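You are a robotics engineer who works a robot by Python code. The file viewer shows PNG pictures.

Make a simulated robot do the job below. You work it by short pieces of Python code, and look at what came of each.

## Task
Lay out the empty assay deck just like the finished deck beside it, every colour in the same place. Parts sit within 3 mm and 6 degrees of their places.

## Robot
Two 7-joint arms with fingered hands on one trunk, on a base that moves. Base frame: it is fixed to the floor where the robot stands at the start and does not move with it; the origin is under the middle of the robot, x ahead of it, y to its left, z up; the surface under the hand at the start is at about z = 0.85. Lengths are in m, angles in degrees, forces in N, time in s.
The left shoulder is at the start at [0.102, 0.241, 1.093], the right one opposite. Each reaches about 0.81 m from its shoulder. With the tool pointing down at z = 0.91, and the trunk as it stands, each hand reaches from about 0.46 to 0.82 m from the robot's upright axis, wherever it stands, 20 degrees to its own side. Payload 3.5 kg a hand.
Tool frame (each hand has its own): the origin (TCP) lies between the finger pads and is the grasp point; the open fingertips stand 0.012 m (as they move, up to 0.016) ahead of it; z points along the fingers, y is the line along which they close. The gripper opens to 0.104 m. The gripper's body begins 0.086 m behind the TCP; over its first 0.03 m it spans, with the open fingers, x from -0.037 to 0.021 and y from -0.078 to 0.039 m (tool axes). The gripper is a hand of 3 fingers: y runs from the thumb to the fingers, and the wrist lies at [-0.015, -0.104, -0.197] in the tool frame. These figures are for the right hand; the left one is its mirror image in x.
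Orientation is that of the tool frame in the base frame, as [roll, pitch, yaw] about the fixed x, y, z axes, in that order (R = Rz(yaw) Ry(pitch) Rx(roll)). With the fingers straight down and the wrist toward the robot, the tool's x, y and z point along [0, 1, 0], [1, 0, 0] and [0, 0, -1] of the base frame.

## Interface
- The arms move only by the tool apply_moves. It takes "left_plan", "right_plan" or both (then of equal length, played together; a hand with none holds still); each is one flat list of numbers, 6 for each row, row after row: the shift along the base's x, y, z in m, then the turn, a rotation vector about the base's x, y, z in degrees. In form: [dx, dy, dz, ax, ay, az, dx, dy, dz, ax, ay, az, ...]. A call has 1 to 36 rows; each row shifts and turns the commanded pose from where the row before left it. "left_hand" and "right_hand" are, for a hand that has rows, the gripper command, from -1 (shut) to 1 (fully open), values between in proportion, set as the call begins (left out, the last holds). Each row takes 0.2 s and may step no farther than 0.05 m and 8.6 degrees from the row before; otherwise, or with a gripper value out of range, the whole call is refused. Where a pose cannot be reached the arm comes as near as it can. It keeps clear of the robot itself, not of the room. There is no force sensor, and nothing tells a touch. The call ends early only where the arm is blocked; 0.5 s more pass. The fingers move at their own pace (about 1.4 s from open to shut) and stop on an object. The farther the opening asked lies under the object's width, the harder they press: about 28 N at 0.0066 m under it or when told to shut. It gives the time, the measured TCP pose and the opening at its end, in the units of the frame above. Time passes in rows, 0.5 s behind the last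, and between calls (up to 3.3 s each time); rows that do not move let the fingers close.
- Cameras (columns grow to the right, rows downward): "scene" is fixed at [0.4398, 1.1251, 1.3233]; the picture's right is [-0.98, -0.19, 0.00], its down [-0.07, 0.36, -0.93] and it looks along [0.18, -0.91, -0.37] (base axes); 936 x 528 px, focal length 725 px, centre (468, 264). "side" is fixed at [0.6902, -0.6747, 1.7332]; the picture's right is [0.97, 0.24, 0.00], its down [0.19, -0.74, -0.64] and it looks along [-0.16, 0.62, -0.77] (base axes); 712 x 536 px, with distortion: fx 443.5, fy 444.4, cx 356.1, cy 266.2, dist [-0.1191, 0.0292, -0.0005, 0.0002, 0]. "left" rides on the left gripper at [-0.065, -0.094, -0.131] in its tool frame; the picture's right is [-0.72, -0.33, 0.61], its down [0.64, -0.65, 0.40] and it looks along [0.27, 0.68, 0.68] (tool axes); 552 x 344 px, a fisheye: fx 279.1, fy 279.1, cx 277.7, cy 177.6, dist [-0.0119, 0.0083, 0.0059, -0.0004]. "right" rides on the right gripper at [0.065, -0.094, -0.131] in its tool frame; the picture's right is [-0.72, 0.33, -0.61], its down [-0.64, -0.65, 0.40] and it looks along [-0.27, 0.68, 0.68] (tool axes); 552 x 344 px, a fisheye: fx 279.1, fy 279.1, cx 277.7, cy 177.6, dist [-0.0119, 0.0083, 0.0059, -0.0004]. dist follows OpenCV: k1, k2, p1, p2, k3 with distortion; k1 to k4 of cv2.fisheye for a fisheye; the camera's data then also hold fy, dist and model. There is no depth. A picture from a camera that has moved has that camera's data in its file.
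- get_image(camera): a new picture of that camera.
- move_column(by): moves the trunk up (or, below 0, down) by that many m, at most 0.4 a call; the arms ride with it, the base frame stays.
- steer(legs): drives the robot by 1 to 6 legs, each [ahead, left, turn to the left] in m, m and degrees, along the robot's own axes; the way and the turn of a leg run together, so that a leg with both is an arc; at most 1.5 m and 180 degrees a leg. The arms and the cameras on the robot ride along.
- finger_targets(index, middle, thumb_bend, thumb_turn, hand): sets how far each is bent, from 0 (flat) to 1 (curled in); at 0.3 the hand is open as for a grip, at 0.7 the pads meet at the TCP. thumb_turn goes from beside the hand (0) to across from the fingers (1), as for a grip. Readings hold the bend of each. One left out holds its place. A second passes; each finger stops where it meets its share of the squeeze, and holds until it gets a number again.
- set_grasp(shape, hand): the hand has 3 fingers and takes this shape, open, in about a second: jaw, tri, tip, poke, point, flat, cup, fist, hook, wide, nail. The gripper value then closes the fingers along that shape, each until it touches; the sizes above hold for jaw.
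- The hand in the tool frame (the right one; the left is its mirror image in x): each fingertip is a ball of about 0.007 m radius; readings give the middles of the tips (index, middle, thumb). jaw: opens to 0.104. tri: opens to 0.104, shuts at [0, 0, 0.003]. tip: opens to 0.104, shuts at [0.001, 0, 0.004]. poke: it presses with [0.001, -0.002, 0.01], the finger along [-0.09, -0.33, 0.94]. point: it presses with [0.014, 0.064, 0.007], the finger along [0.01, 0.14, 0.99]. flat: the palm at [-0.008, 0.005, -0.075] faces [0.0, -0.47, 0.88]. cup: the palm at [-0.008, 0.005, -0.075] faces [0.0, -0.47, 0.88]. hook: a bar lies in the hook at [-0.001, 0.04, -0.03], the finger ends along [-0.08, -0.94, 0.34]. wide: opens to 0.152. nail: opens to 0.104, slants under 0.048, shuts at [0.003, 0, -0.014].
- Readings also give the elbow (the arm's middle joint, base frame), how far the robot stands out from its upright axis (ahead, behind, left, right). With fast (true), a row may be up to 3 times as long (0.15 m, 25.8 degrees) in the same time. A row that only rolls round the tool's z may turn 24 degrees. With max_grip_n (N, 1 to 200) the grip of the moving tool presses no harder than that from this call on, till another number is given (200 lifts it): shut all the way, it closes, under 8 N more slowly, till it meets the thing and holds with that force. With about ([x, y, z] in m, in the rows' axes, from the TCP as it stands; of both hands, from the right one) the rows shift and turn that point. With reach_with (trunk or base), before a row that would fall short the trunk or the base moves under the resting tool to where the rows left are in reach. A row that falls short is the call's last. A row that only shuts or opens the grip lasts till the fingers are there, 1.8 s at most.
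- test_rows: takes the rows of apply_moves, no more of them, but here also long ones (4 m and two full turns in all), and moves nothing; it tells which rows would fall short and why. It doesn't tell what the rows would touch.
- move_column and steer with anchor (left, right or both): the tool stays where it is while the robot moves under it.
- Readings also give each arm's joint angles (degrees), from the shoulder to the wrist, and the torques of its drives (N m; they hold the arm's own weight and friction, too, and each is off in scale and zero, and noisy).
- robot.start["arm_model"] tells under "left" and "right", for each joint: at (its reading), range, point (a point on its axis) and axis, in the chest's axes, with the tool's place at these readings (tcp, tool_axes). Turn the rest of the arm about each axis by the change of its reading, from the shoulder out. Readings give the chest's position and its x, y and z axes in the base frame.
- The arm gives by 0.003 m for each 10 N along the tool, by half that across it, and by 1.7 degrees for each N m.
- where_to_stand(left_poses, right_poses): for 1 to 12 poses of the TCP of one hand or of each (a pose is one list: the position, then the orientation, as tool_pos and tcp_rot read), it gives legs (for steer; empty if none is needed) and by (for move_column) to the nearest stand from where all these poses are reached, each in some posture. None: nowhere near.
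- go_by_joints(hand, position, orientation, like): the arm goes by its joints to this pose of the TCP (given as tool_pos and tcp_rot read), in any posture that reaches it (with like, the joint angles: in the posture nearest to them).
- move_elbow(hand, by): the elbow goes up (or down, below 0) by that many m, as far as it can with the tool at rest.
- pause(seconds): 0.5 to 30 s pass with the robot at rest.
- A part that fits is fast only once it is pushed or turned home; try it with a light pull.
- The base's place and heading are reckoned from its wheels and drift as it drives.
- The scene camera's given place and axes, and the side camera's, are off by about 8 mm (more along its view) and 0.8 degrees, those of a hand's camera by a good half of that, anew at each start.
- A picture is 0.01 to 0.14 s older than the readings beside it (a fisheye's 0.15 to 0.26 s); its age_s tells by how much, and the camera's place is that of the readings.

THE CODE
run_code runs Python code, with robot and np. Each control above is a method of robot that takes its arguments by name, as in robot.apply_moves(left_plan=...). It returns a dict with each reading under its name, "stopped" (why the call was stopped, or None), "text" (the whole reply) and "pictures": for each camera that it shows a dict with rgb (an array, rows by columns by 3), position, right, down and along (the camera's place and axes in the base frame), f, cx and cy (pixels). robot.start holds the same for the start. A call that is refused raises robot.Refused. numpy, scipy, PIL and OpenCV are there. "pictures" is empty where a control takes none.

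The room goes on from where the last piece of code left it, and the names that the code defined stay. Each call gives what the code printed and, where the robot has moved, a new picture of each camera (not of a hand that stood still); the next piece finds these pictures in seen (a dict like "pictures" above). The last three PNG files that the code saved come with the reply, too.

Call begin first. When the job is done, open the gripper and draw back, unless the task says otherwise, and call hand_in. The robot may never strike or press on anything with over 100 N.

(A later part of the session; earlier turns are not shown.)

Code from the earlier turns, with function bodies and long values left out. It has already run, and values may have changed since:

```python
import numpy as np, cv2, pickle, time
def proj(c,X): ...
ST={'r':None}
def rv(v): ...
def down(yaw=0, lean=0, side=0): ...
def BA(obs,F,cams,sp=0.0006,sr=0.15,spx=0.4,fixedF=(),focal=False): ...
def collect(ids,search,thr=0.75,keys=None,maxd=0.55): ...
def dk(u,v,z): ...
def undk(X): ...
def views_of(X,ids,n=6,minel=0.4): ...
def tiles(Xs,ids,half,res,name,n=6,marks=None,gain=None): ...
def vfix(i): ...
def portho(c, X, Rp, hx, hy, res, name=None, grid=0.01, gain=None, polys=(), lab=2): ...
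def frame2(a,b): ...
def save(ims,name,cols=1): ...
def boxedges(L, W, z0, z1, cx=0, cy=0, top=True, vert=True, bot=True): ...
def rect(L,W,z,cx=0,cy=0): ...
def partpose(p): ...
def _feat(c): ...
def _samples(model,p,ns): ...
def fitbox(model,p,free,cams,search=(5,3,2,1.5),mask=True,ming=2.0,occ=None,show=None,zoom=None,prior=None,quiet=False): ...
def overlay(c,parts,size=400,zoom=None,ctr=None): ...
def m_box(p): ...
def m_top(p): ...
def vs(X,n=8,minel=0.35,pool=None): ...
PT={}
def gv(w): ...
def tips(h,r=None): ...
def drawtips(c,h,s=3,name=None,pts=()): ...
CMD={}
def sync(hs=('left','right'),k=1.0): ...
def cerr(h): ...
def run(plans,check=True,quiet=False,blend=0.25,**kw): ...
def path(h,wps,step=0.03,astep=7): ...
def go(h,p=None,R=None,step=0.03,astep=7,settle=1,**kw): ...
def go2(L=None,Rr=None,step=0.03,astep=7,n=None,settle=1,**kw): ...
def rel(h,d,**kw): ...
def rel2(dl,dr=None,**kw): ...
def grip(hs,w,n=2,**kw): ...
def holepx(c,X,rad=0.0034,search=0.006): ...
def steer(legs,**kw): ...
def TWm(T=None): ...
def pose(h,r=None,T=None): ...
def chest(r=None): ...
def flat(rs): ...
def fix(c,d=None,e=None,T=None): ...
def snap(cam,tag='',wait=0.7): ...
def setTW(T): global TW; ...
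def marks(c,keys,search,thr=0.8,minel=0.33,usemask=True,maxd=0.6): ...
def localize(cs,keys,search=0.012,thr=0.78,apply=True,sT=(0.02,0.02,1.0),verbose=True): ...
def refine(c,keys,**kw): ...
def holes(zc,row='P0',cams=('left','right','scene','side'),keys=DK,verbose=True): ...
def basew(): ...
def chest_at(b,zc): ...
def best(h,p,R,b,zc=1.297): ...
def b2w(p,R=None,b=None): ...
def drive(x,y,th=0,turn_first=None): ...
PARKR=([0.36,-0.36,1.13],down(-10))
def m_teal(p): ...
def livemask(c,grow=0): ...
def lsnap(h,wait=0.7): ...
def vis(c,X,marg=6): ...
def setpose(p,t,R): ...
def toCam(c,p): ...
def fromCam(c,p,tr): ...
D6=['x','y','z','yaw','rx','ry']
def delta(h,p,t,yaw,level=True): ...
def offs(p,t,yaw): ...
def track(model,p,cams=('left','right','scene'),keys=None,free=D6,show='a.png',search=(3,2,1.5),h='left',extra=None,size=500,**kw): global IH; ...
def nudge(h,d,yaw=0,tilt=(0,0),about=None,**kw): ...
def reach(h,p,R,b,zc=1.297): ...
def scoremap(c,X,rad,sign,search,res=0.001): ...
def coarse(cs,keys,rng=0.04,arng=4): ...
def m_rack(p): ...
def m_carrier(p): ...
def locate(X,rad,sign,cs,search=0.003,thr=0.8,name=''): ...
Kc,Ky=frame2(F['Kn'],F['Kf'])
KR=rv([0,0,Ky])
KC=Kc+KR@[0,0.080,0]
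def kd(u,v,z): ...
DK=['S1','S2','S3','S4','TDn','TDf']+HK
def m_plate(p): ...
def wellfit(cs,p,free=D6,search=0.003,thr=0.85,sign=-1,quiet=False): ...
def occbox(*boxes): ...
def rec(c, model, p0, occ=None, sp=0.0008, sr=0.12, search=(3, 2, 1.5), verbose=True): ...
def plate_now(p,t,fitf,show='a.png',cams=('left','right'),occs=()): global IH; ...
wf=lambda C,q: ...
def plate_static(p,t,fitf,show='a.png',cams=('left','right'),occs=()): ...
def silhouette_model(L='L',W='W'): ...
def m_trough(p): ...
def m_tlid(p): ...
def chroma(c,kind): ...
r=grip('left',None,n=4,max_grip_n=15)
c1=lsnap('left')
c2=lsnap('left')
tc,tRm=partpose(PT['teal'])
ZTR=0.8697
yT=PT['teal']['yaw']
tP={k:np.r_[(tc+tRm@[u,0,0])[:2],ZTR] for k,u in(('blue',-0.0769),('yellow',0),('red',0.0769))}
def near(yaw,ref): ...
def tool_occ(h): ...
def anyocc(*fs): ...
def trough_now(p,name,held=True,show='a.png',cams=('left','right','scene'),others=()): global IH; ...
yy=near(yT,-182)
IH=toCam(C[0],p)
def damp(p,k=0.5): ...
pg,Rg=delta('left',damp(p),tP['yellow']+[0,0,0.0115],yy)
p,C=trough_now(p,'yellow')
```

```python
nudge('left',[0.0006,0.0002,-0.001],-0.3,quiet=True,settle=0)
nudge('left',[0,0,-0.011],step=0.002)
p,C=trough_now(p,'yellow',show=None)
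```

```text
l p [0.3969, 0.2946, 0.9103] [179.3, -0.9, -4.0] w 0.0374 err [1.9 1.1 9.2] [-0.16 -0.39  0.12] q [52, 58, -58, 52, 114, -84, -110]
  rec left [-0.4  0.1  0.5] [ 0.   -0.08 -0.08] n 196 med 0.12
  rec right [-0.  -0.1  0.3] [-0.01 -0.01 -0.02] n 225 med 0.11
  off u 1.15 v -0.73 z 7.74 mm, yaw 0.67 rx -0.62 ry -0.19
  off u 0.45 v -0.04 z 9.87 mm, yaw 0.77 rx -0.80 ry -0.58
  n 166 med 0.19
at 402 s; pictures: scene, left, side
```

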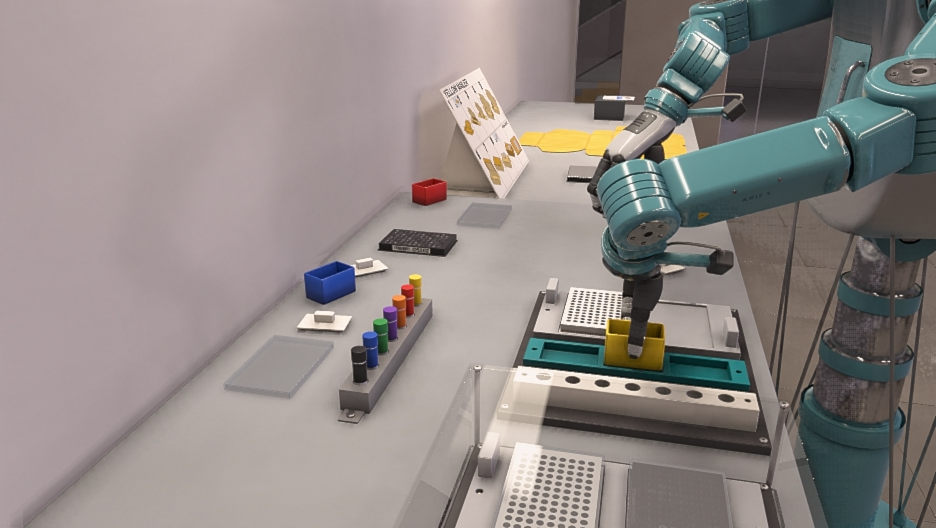

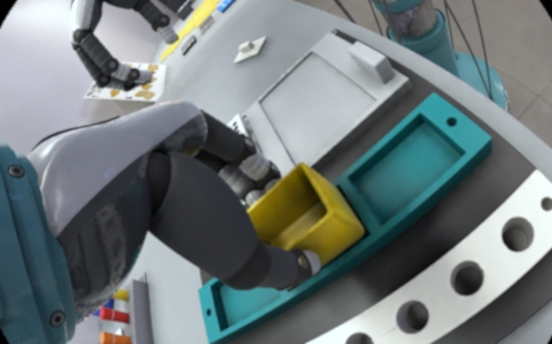

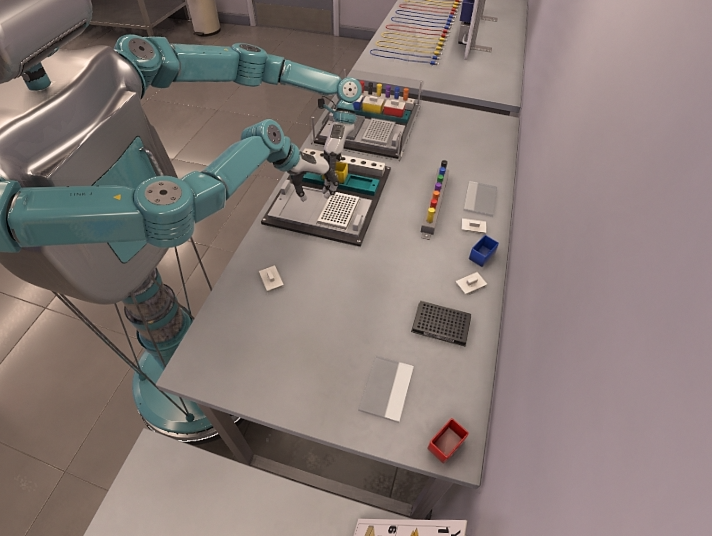

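```python
Cb=C
nudge('left',[0,0,0.0115],step=0.003)
def zoomat(c,X,half,size=520,gain=None):
    uv=proj(c,X); hp=half/np.linalg.norm(X-c['position'])*c['f']; s=size/2/hp
    A=np.array([[s,0,size/2-s*uv[0]],[0,s,size/2-s*uv[1]]]); im=cv2.warpAffine(c['rgb'],A,(size,size),flags=cv2.INTER_LANCZOS4)
    if gain: im=(255*np.clip((im/255.0)**gain,0,1)).astype(np.uint8)
    return im
X=tP['yellow']+[0,0,0.018]
save([zoomat(c,X,0.055,gain=0.6) for c in Cb],'a.png',3)
save([portho(c,tP['yellow']+[0,0,0.009],yT,0.05,0.035,0.00018,grid=0.005,gain=(0,170)) for c in Cb],'b.png',3)
```

```text
l p [0.3964, 0.2944, 0.9129] [179.3, -0.6, -4.0] w 0.037 err [1.4 0.8 0.3] [-0.15 -0.09  0.12] q [52, 59, -57, 53, 114, -84, -109]
at 403 s; pictures: scene, left, side, a.png, b.png
```

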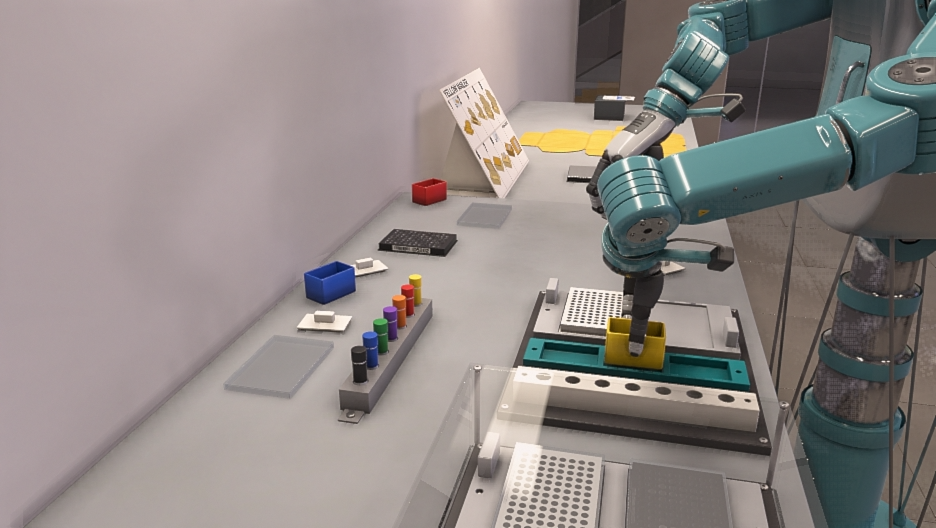

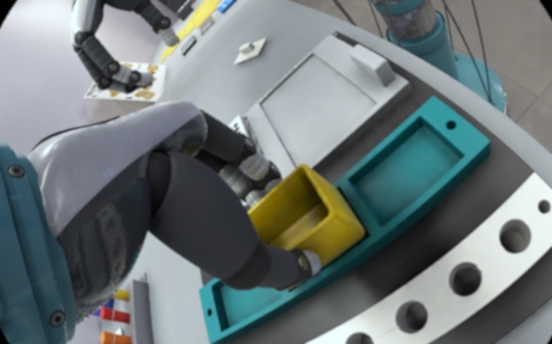

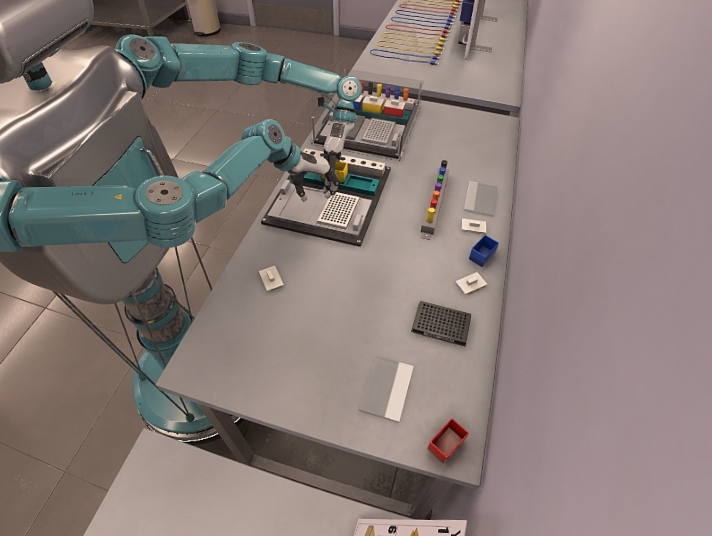

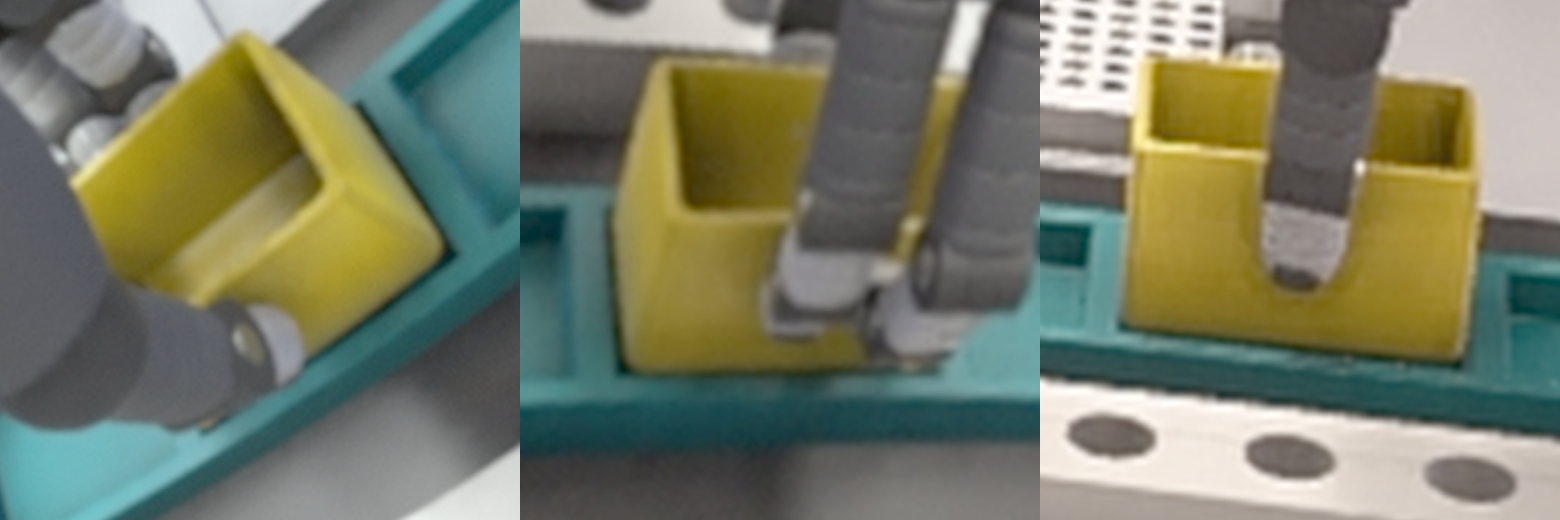

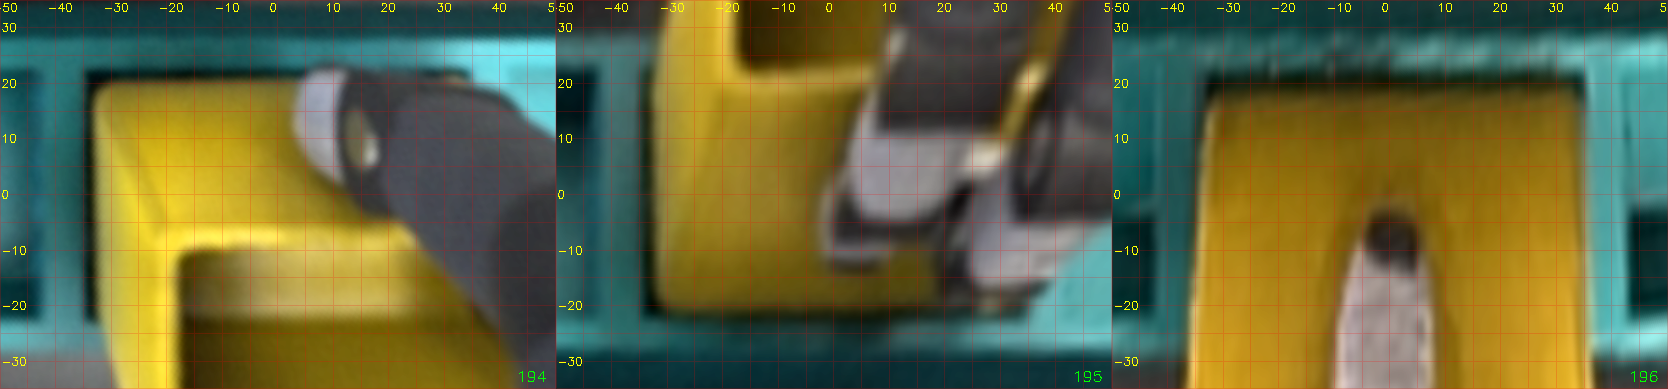

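```python
def press(h,depth,step=0.002,lim=0.0026,base=0.0):
    # goes down by depth in short steps, and stops once the hand lags its aim by lim
    done=0; log=[]
    while done<depth-1e-6:
        s=min(step,depth-done); run({h:[[0,0,-s,0,0,0]]},check=False,quiet=True,blend=0); done+=s
        e=(pose(h)[0]-CMD[h][0])[2]-base; log.append(round(e*1000,1))
        if e>lim: break
    print('  pressed %.1f of %.1f mm, lag'%(done*1000,depth*1000),log); return done,e
nudge('left',[-0.0010,0,0],-0.4,quiet=True)
p,C=trough_now(p,'yellow',show=None)
d,e=press('left',0.0135)
p,C=trough_now(p,'yellow')
```

```text
rec left [-0.3  0.2  0.6] [ 0.01 -0.   -0.11] n 207 med 0.14
  rec right [-0.  -0.2  0.4] [-0.   -0.   -0.03] n 233 med 0.14
  off u -1.23 v 0.40 z 13.70 mm, yaw 0.26 rx -0.77 ry -0.95
  off u -0.67 v 0.26 z 12.00 mm, yaw 0.47 rx -1.41 ry -0.22
  n 168 med 0.15
  pressed 13.5 of 13.5 mm, lag [np.float64(0.9), np.float64(0.5), np.float64(1.3), np.float64(1.4), np.float64(1.4), np.float64(1.3), np.float64(1.3)]
  rec left [-0.2  0.2  0.7] [ 0.01 -0.02 -0.16] n 199 med 0.13
  rec right [-0.  -0.1  0.3] [-0.   -0.   -0.05] n 208 med 0.12
  off u -0.86 v 0.25 z -1.49 mm, yaw 0.42 rx -1.52 ry -0.31
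  off u -0.31 v 0.83 z -0.83 mm, yaw 0.87 rx -1.33 ry 0.80
  n 72 med 0.11
at 409 s; pictures: scene, left, side, a.png
```

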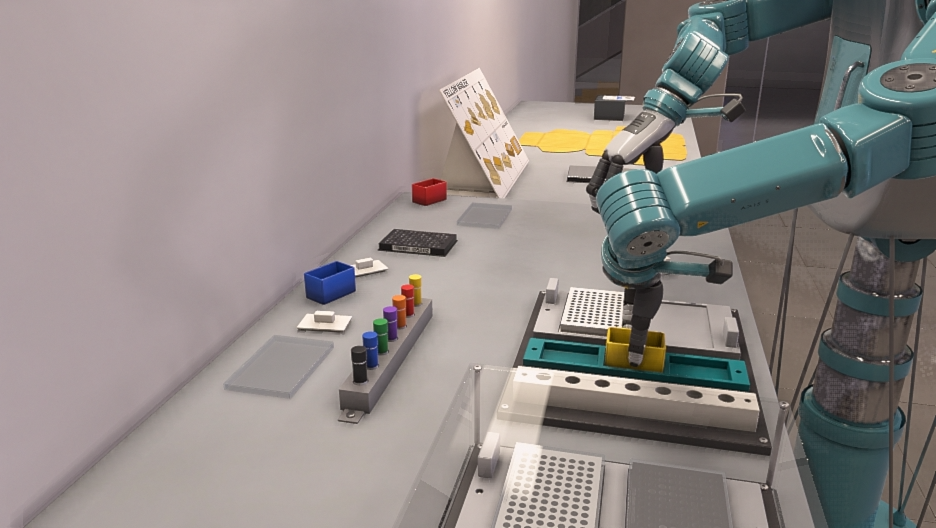

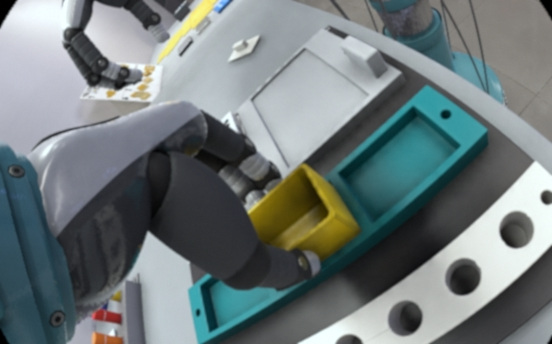

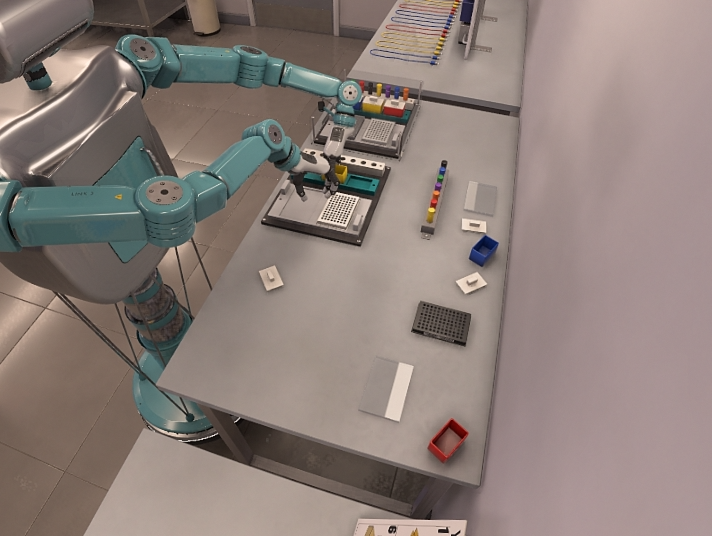

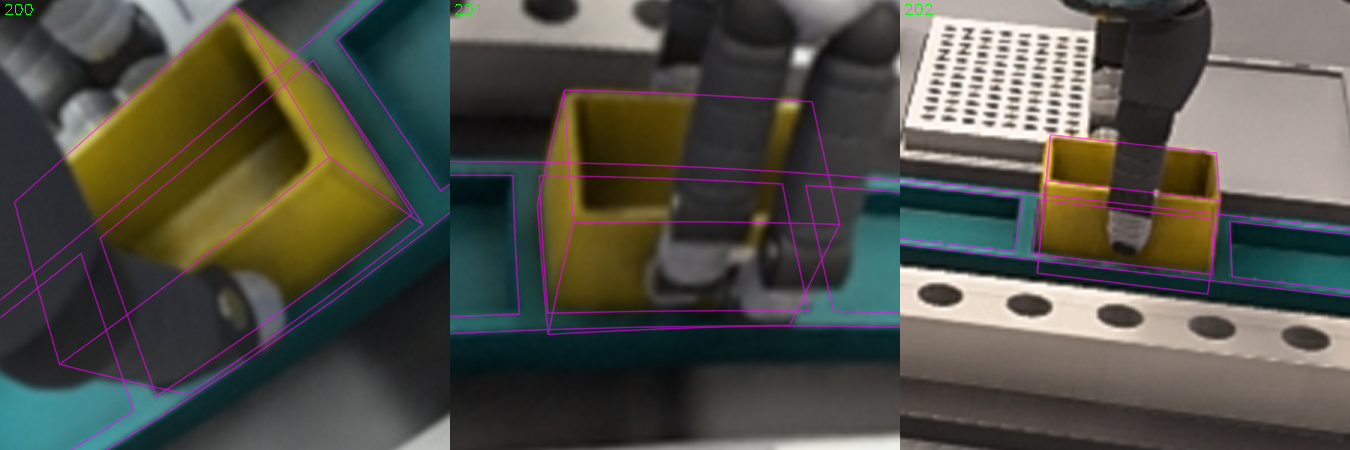

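```python
d,e=press('left',0.003,step=0.001,lim=0.0024)
nudge('left',[0,0,0.001],quiet=True)
grip('left',0.058,n=4)
rel('left',[0,0,0.02],step=0.007,quiet=True); rel('left',[0,0,0.05],step=0.02,quiet=True)
p.update(rx=0,ry=0,z=0.8685)
p,C=trough_now(p,'yellow',held=False); PT['yellow']=p
```

```text
pressed 3.0 of 3.0 mm, lag [np.float64(1.4), np.float64(2.2), np.float64(3.0)]
l p [0.3959, 0.2947, 0.8983] [179.3, -0.7, -4.5] w 0.0579 err [1.9 1.1 1.2] [-0.15 -0.19  0.02] q [51, 57, -57, 50, 113, -84, -112]
  rec left [-0.3 -0.   0.7] [ 0.    0.   -0.25] n 176 med 0.11
  rec right [-0.  -0.2  0.3] [-0.01 -0.   -0.03] n 221 med 0.12
  off u -0.31 v 0.83 z -1.20 mm, yaw 0.87 rx 0.00 ry 0.00
  off u -0.30 v 1.12 z -0.94 mm, yaw 0.80 rx -3.70 ry 0.19
  n 128 med 0.20
at 416 s; pictures: scene, left, side, a.png
```

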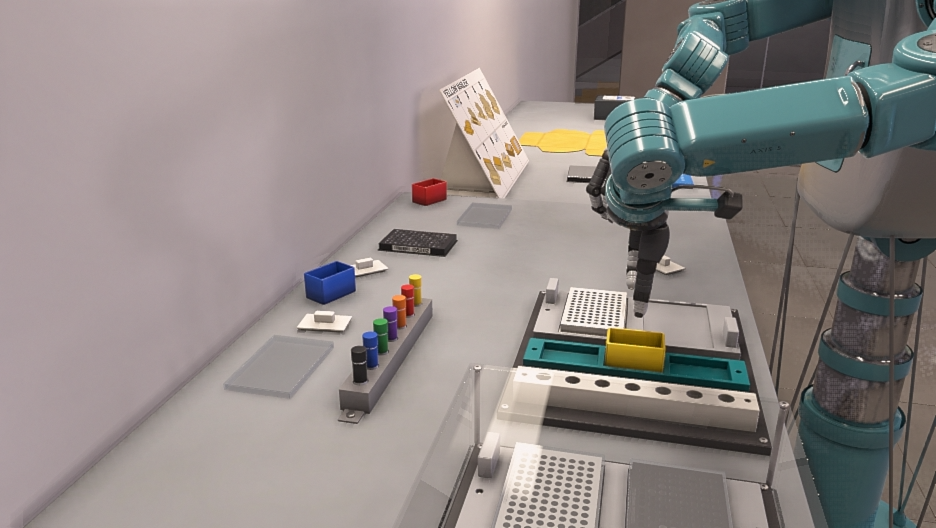

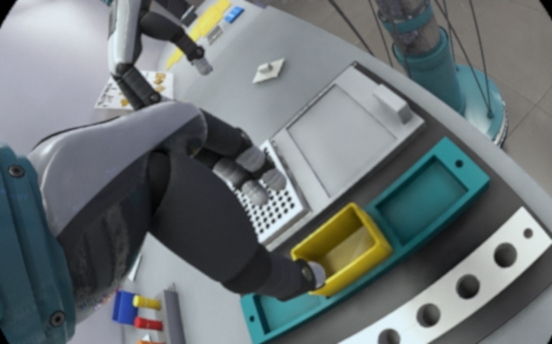

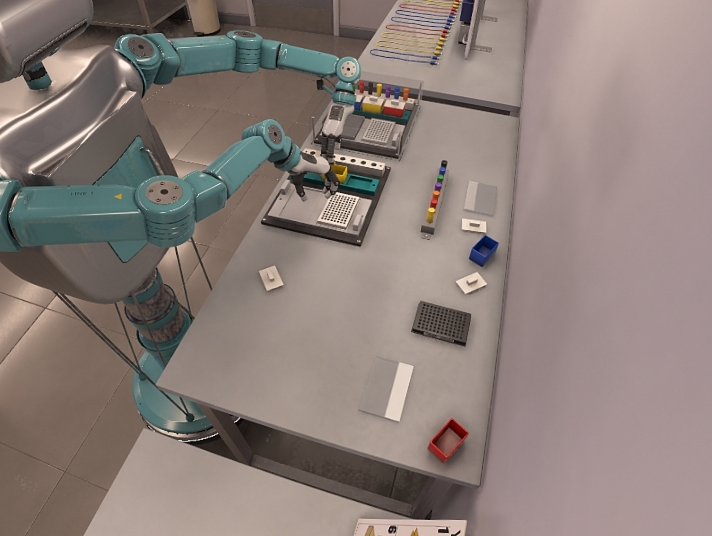

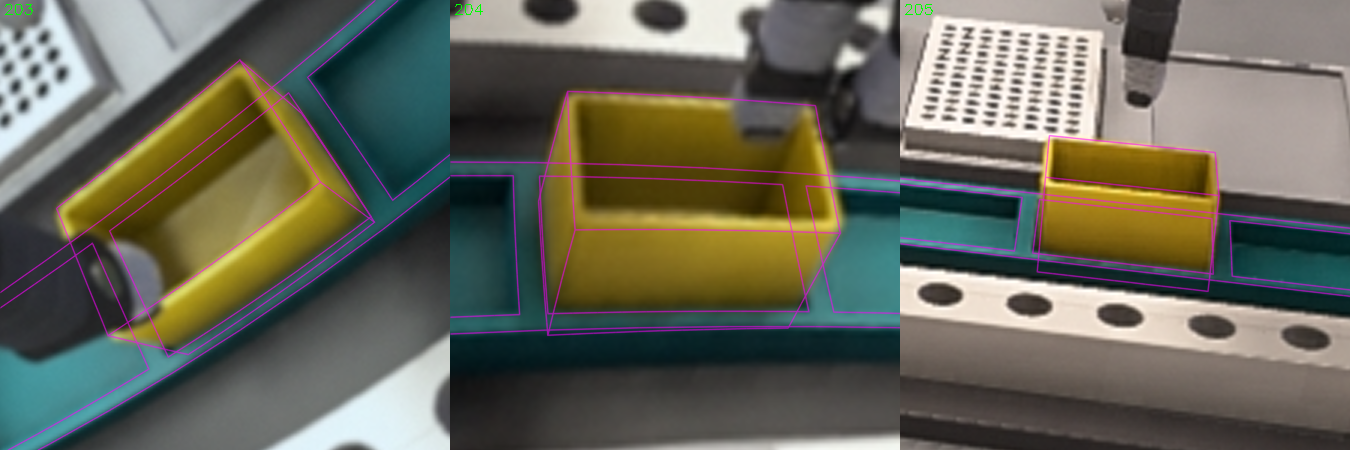

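```python
save([portho(c,np.r_[tP['yellow'][:2],0.9100],yT,0.05,0.035,0.00018,grid=0.005) for c in C],'a.png',3)
def ridge(c,kind):
    n=dict(c); n.pop('raw',None); return n
def m_rim(p): return rect(p['il'],p['iw'],p['H'])
for c in C: fitbox(m_rim,dict(p,il=0.0635,iw=0.039,rx=0,ry=0,z=0.8688),['x','y','yaw','il','iw'],[c],search=(2,1.5),occ=tool_occ('left'))
```

```text
{'x': 0.3843, 'y': 0.3126, 'z': 0.8688, 'yaw': 178.17, 'L': 0.0662, 'W': 0.0426, 'H': 0.0412, 't': 0.0016, '_n': 49, '_med': 0.0844, 'rx': 0, 'ry': 0, 'il': 0.0651, 'iw': 0.0381}
{'x': 0.3846, 'y': 0.3129, 'z': 0.8688, 'yaw': 177.09, 'L': 0.0662, 'W': 0.0426, 'H': 0.0412, 't': 0.0016, '_n': 52, '_med': 0.149, 'rx': 0, 'ry': 0, 'il': 0.0651, 'iw': 0.0401}
{'x': 0.3836, 'y': 0.3141, 'z': 0.8688, 'yaw': 178.51, 'L': 0.0662, 'W': 0.0426, 'H': 0.0412, 't': 0.0016, '_n': 68, '_med': 0.1232, 'rx': 0, 'ry': 0, 'il': 0.0617, 'iw': 0.0376}
at 416 s; pictures: a.png
```

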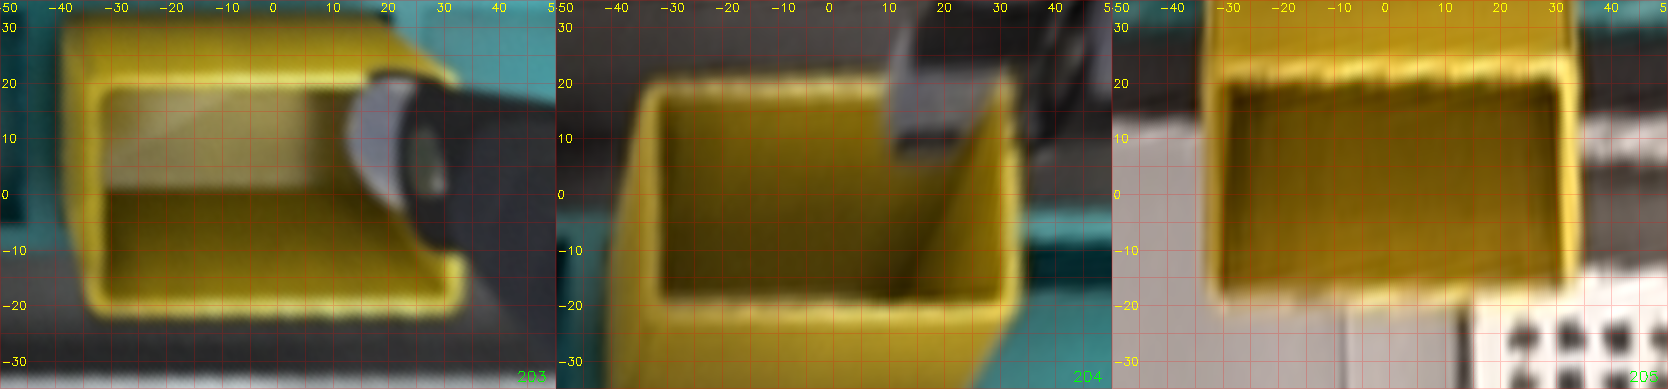

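```python
PT['yellow'].update(x=float(dk(-0.0006,0.0503,0)[0]),y=float(dk(-0.0006,0.0503,0)[1]),z=0.8683,yaw=yT+0.3,rx=0,ry=0)
go('right',[0.42,-0.20,1.05],down(20),quiet=True)
go('right',*b2w(*PARKR),quiet=True)
p=dict(PT['lid1'],rx=0,ry=0); Rg=down(p['yaw']-90); pk=np.array([p['x'],p['y'],0])-0.002*Rg[:,0]
print(best('left',pk+[0,0,0.87],Rg,basew()))
rel('left',[0,0,0.03],quiet=True)
go('left',pk+[0,0,0.99],Rg,left_hand=gv(0.03))
go('left',pk+[0,0,0.905],Rg,step=0.02)
c1=lsnap('left'); q=fitbox(m_tlid,p,['x','y','yaw'],[c1],search=(4,2,1.5),show='a.png')
```

```text
[(36, [59, 22, -80, 76, 97, -79, -94]), (36, [59, 22, -80, 76, 97, -79, -94]), (34, [58, 22, -78, 76, 95, -81, -94])]
l p [0.3233, -0.0875, 0.9904] [-179.7, 0.0, -52.8] w 0.0277 err [ 0.3 -0.2  0.4] [ 0.19 -0.23  0.04] q [66, 27, -71, 92, 101, -89, -79]
l p [0.3228, -0.0891, 0.9052] [-179.8, -0.1, -52.8] w 0.0277 err [-0.2 -1.8  0.2] [ 0.05 -0.22  0.04] q [58, 24, -74, 83, 95, -84, -88]
{'x': 0.329, 'y': -0.0742, 'z': 0.85, 'yaw': -50.14, 'L': 0.0677, 'W': 0.0439, 'H': 0.0062, 'kl': 0.0264, 'kw': 0.0111, 'kh': 0.0132, '_n': 75, '_med': 0.1079, 'rx': 0, 'ry': 0}
at 427 s; pictures: scene, right, left, side, a.png
```

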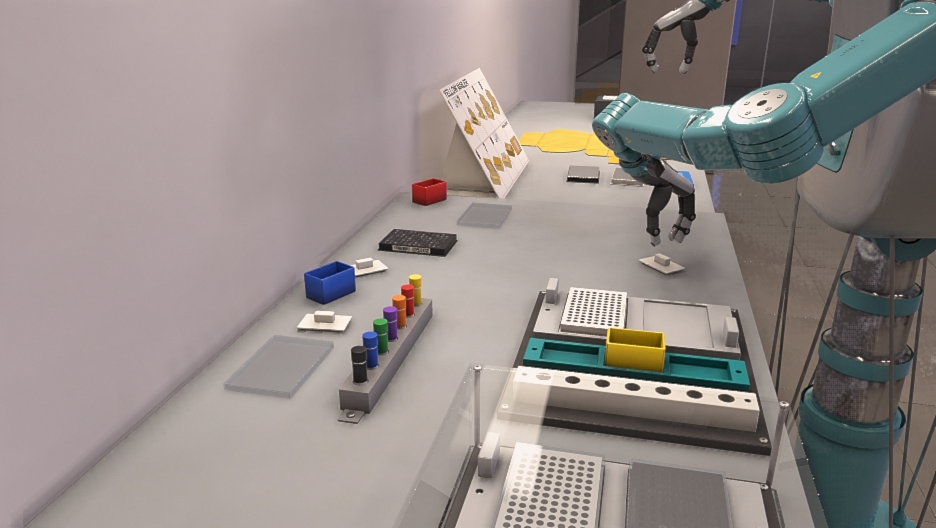

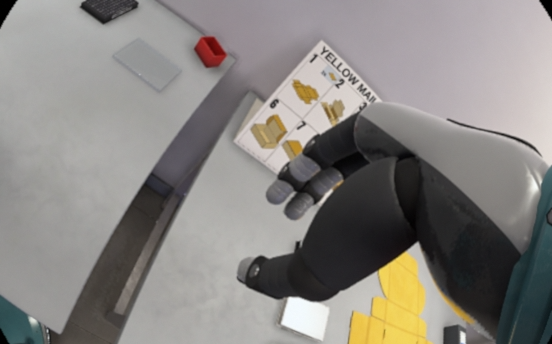

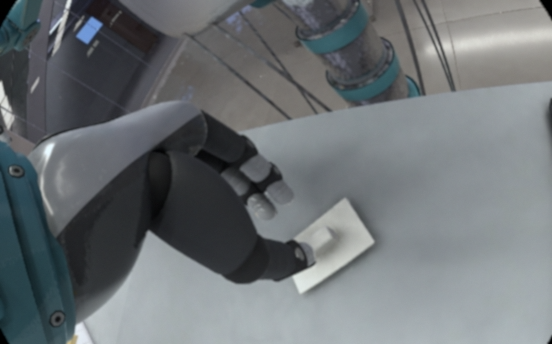

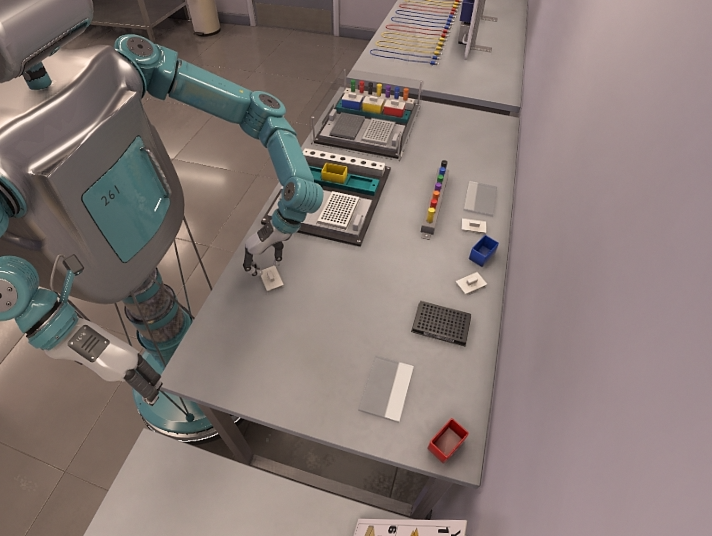

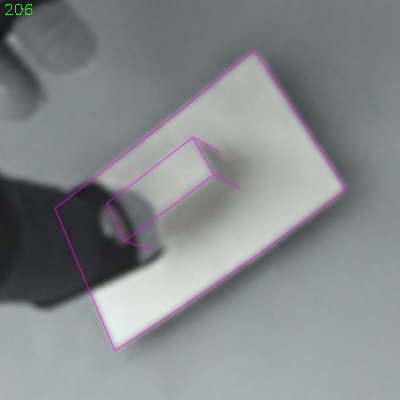

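```python
p=dict(q,x=(q['x']+p['x'])/2,y=(q['y']+p['y'])/2); pk=np.array([p['x'],p['y'],0])-0.002*Rg[:,0]
go('left',pk+[0,0,0.875],Rg,step=0.008)
press('left',0.006,lim=0.002)
r=grip('left',None,n=4,max_grip_n=12); print(r['left_fingertips'])
c1=lsnap('left'); p=fitbox(m_tlid,p,['x','y','yaw'],[c1],search=(4,2,1.5)); IH=toCam(c1,p)
rel('left',[0,0,0.016],step=0.004,blend=0)
c2=lsnap('left'); p=fitbox(m_tlid,fromCam(c2,p,IH),D6,[c2],search=(3,2,1.5),show='a.png',prior=dict(z=0.001,rx=1,ry=1)); IH=toCam(c2,p)
cs=snap('scene',wait=0); save([zoomat(cs,partpose(p)[0],0.06),zoomat(c2,partpose(p)[0],0.06)],'b.png',2)
```

```text
l p [0.3246, -0.0872, 0.875] [-179.8, -0.1, -52.8] w 0.0277 err [ 1.  -0.4  0. ] [ 0.05 -0.22  0.04] q [56, 23, -75, 78, 94, -82, -92]
  pressed 6.0 of 6.0 mm, lag [np.float64(-0.8), np.float64(0.5), np.float64(0.4)]
l p [0.3237, -0.0865, 0.8689] [179.9, 0.2, -52.8] w 0.0129 err [-0.2  0.4 -0.1] [0.08 0.26 0.03] q [56, 22, -75, 77, 94, -82, -93]
[[-0.0047, 0.0112, 0.003], [0.0105, 0.008, 0.0024], [-0.0012, -0.0128, 0.0019]]
{'x': 0.3302, 'y': -0.0742, 'z': 0.85, 'yaw': -40.36, 'L': 0.0677, 'W': 0.0439, 'H': 0.0062, 'kl': 0.0264, 'kw': 0.0111, 'kh': 0.0132, '_n': 50, '_med': 0.2193, 'rx': 0, 'ry': 0}
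l p [0.3233, -0.0873, 0.8845] [179.9, 0.2, -52.7] w 0.0123 err [-0.5 -0.5 -0.5] [0.08 0.26 0.13] q [58, 23, -76, 80, 95, -82, -91]
{'x': 0.3314, 'y': -0.0729, 'z': 0.8666, 'yaw': -41.74, 'L': 0.0677, 'W': 0.0439, 'H': 0.0062, 'kl': 0.0264, 'kw': 0.0111, 'kh': 0.0132, '_n': 51, '_med': 0.186, 'rx': -0.27, 'ry': -0.09}
at 434 s; pictures: scene, left, side, a.png, b.png
```

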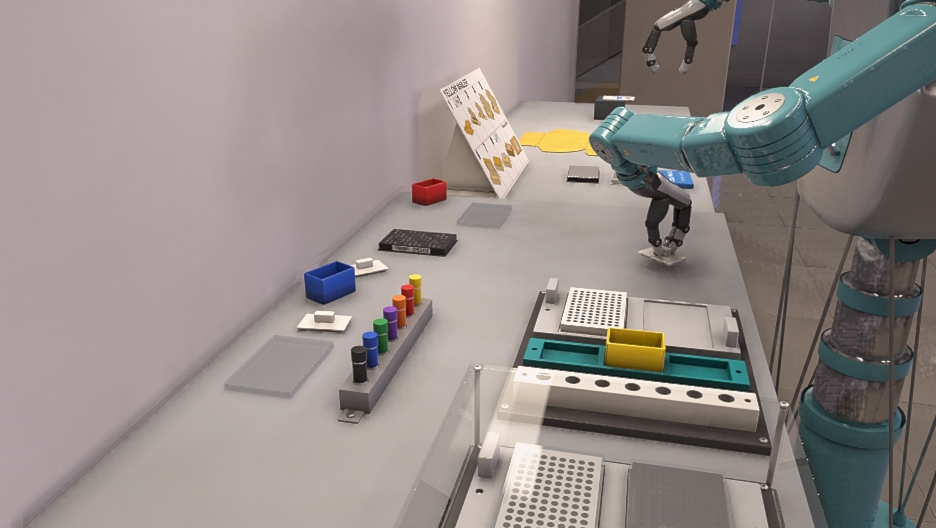

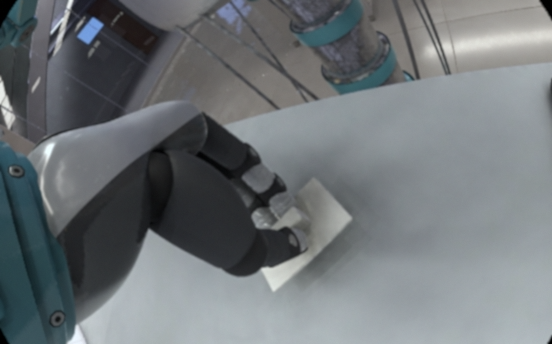

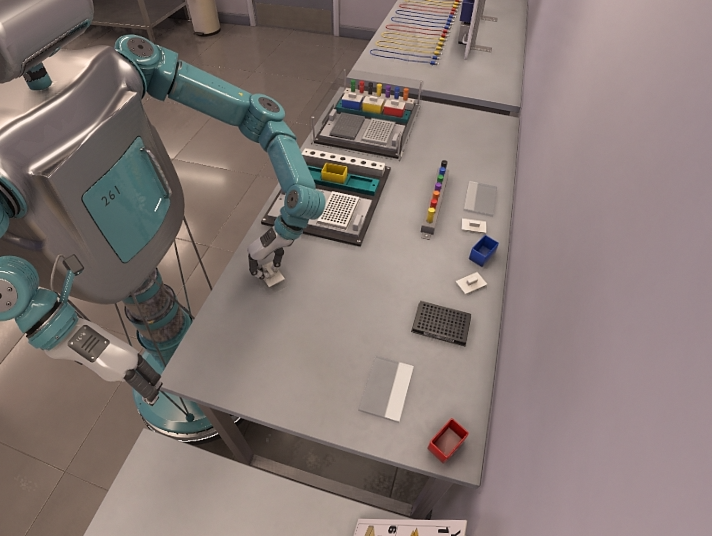

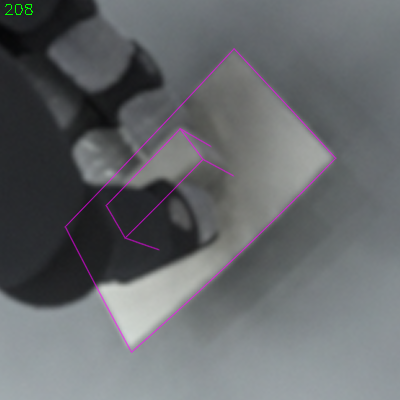

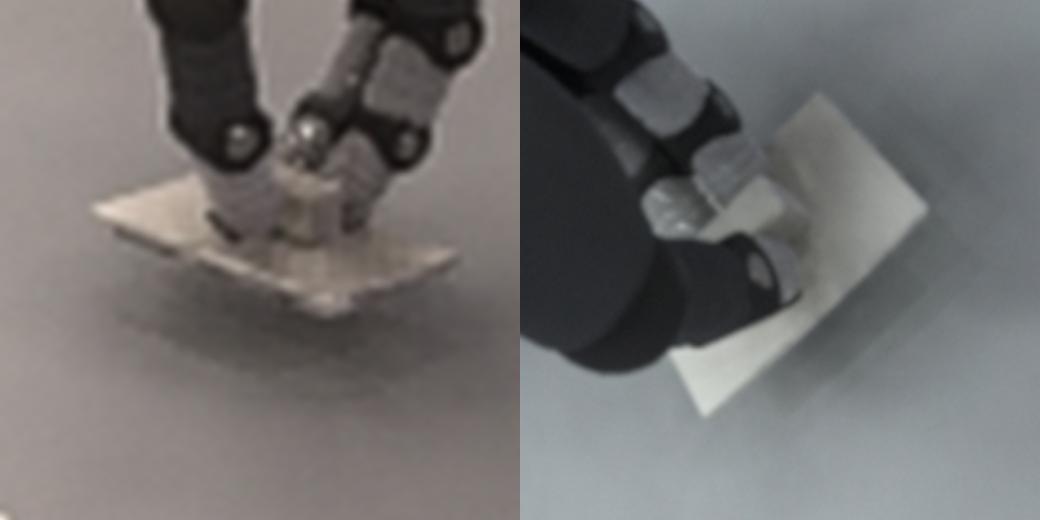

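```python
ZL=0.9125-0.0062
def lid_now(p,name,held=True,show='a.png',cams=('left','right','scene'),others=(),wide=False):
    global IH
    C=[lsnap(k,0.7 if i==0 else 0) if k in('left','right') else snap(k,wait=0) for i,k in enumerate(cams)]
    hc=[c for c in C if c['cam'] in('left','right')]; fc=[c for c in C if c['cam'] not in('left','right')]
    hc=localize(hc,DK,search=0.003,apply=False,sT=(0.0005,0.0005,0.07),verbose=False)
    q=fromCam(hc[0],p,IH) if held else p; tr=PT[name]; t=np.array([tr['x'],tr['y'],ZL])
    to=tool_occ('left'); ob=[(o,0.072,0.047,0,0.046) for o in list(others)+[tr]]
    oc=anyocc(occbox((q,0.072,0.048,-0.001,0.008),*ob),to)
    hc=[rec(c,m_teal,PT['teal'],oc,search=(2,1.5)) for c in hc]; C=hc+fc
    q=fromCam(hc[0],p,IH) if held else p
    q=fitbox(m_tlid,q,['x','y','yaw'],C[:1],search=(6,4,2) if wide else (3,2),quiet=True); offs(q,t,tr['yaw'])
    q=fitbox(m_tlid,q,D6,C,search=(2.5,1.5,1.5),occ=to,quiet=True,prior=dict(x=0.003,y=0.003,z=0.002,yaw=2,rx=2,ry=2)); offs(q,t,tr['yaw']); print('  n',q['_n'],'med %.2f'%q['_med'])
    if held: IH=toCam(hc[0],q)
    if show: save([overlay(c,[(m_tlid,q),(m_box,tr)],size=450,zoom=3.5 if c['cam']!='right' else 5,ctr=partpose(q)[0]) for c in C],show,len(C))
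    return q,C
tr=PT['yellow']; tL=np.array([tr['x'],tr['y'],ZL]); yy=near(tr['yaw'],-2)
pg,Rg=delta('left',p,tL+[0,0,0.012],yy)
rel('left',[0,0,0.10],step=0.015,blend=0,quiet=True)
go('left',pg+[0,0,0.05],Rg,step=0.02,astep=4)
go('right',[0.43,-0.02,1.04],down(30),quiet=True); go('right',[0.40,0.11,1.01],down(35),quiet=True)
go('left',pg,Rg,step=0.012,blend=0)
p,C=lid_now(p,'yellow',wide=True); print(ST['r']['left_fingertips'])
```

```text
l p [0.3923, 0.2935, 0.9867] [-179.8, 0.1, -13.5] w 0.0101 err [-0.8  0.1 -0. ] [-0.1   0.01 -0.28] q [60, 63, -58, 60, 112, -95, -107]
Traceback (most recent call last):
  File "code73", line 22, in <module>
    go('right',[0.43,-0.02,1.04],down(30),quiet=True); go('right',[0.40,0.11,1.01],down(35),quiet=True)
                                                       ~~^^^^^^^^^^^^^^^^^^^^^^^^^^^^^^^^^^^^^^^^^^^^^^
  File "code25", line 37, in go
    def go(h,p=None,R=None,step=0.03,astep=7,settle=1,**kw): return run({h:path(h,[(p,R)],step,astep)+Z6*settle},**kw)
                                                                    ~~~^^^^^^^^^^^^^^^^^^^^^^^^^^^^^^^^^^^^^^^^^^^^^^^
  File "code25", line 18, in run
    if bad: raise Short(str(bad))
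            ^^^^^^^^^^^^^^^^^^^^^
Short: [('right hand would fall short', 'row 5 (row 5: joint 2 at its end (1 is at the shoulder); short by 0.006 m and 0.0 degrees; the last pose is in reach with the trunk moved by -0.1 m; with reach_with the robot looks for a place from which the rows are in reach)')]
at 445 s; pictures: scene, right, left, side
```

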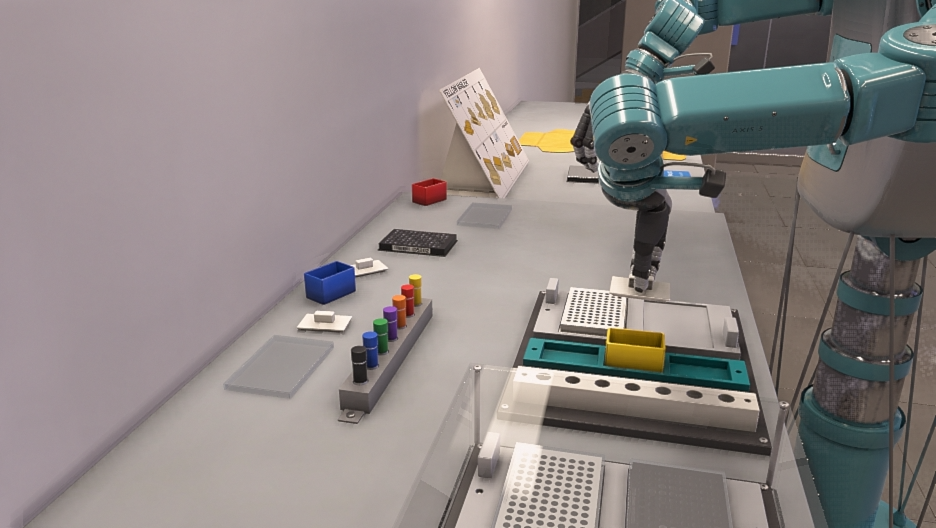

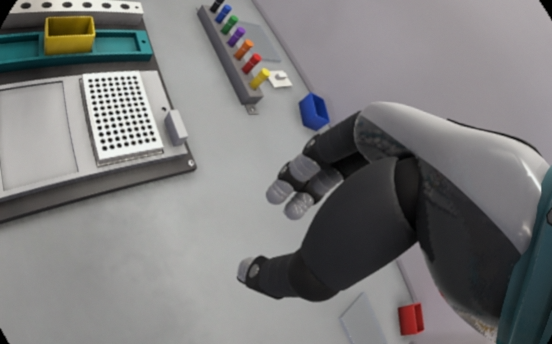

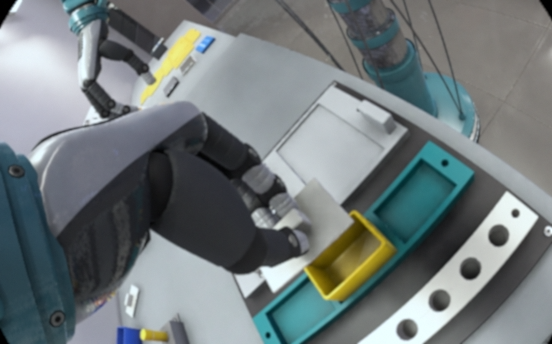

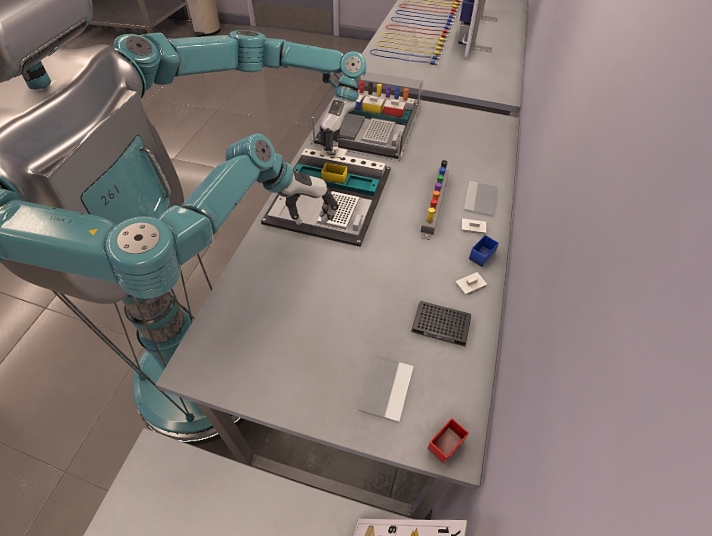

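```python
go('right',[0.40,0.08,1.02],down(38),quiet=True)
go('left',pg,Rg,step=0.012,blend=0)
p,C=lid_now(p,'yellow',wide=True); print(ST['r']['left_fingertips'])
```

```text
l p [0.3946, 0.2937, 0.9365] [-179.7, 0.1, -13.5] w 0.0097 err [ 1.5  0.4 -0.2] [-0.   -0.01 -0.28] q [56, 58, -59, 53, 110, -92, -113]
  rec left [-0.2  0.1  1. ] [ 0.01  0.   -0.2 ] n 187 med 0.11
  rec right [-0.2 -0.2  0.6] [-0.01 -0.   -0.03] n 219 med 0.10
  off u 0.83 v -0.18 z 12.99 mm, yaw -3.85 rx 0.01 ry -0.19
  off u 1.72 v -2.08 z 11.39 mm, yaw -3.45 rx -3.53 ry -1.21
  n 158 med 0.28
[[-0.0044, 0.0096, 0.0035], [0.0108, 0.0082, 0.0028], [0.001, -0.0138, 0.0028]]
at 448 s; pictures: scene, right, left, side, a.png
```

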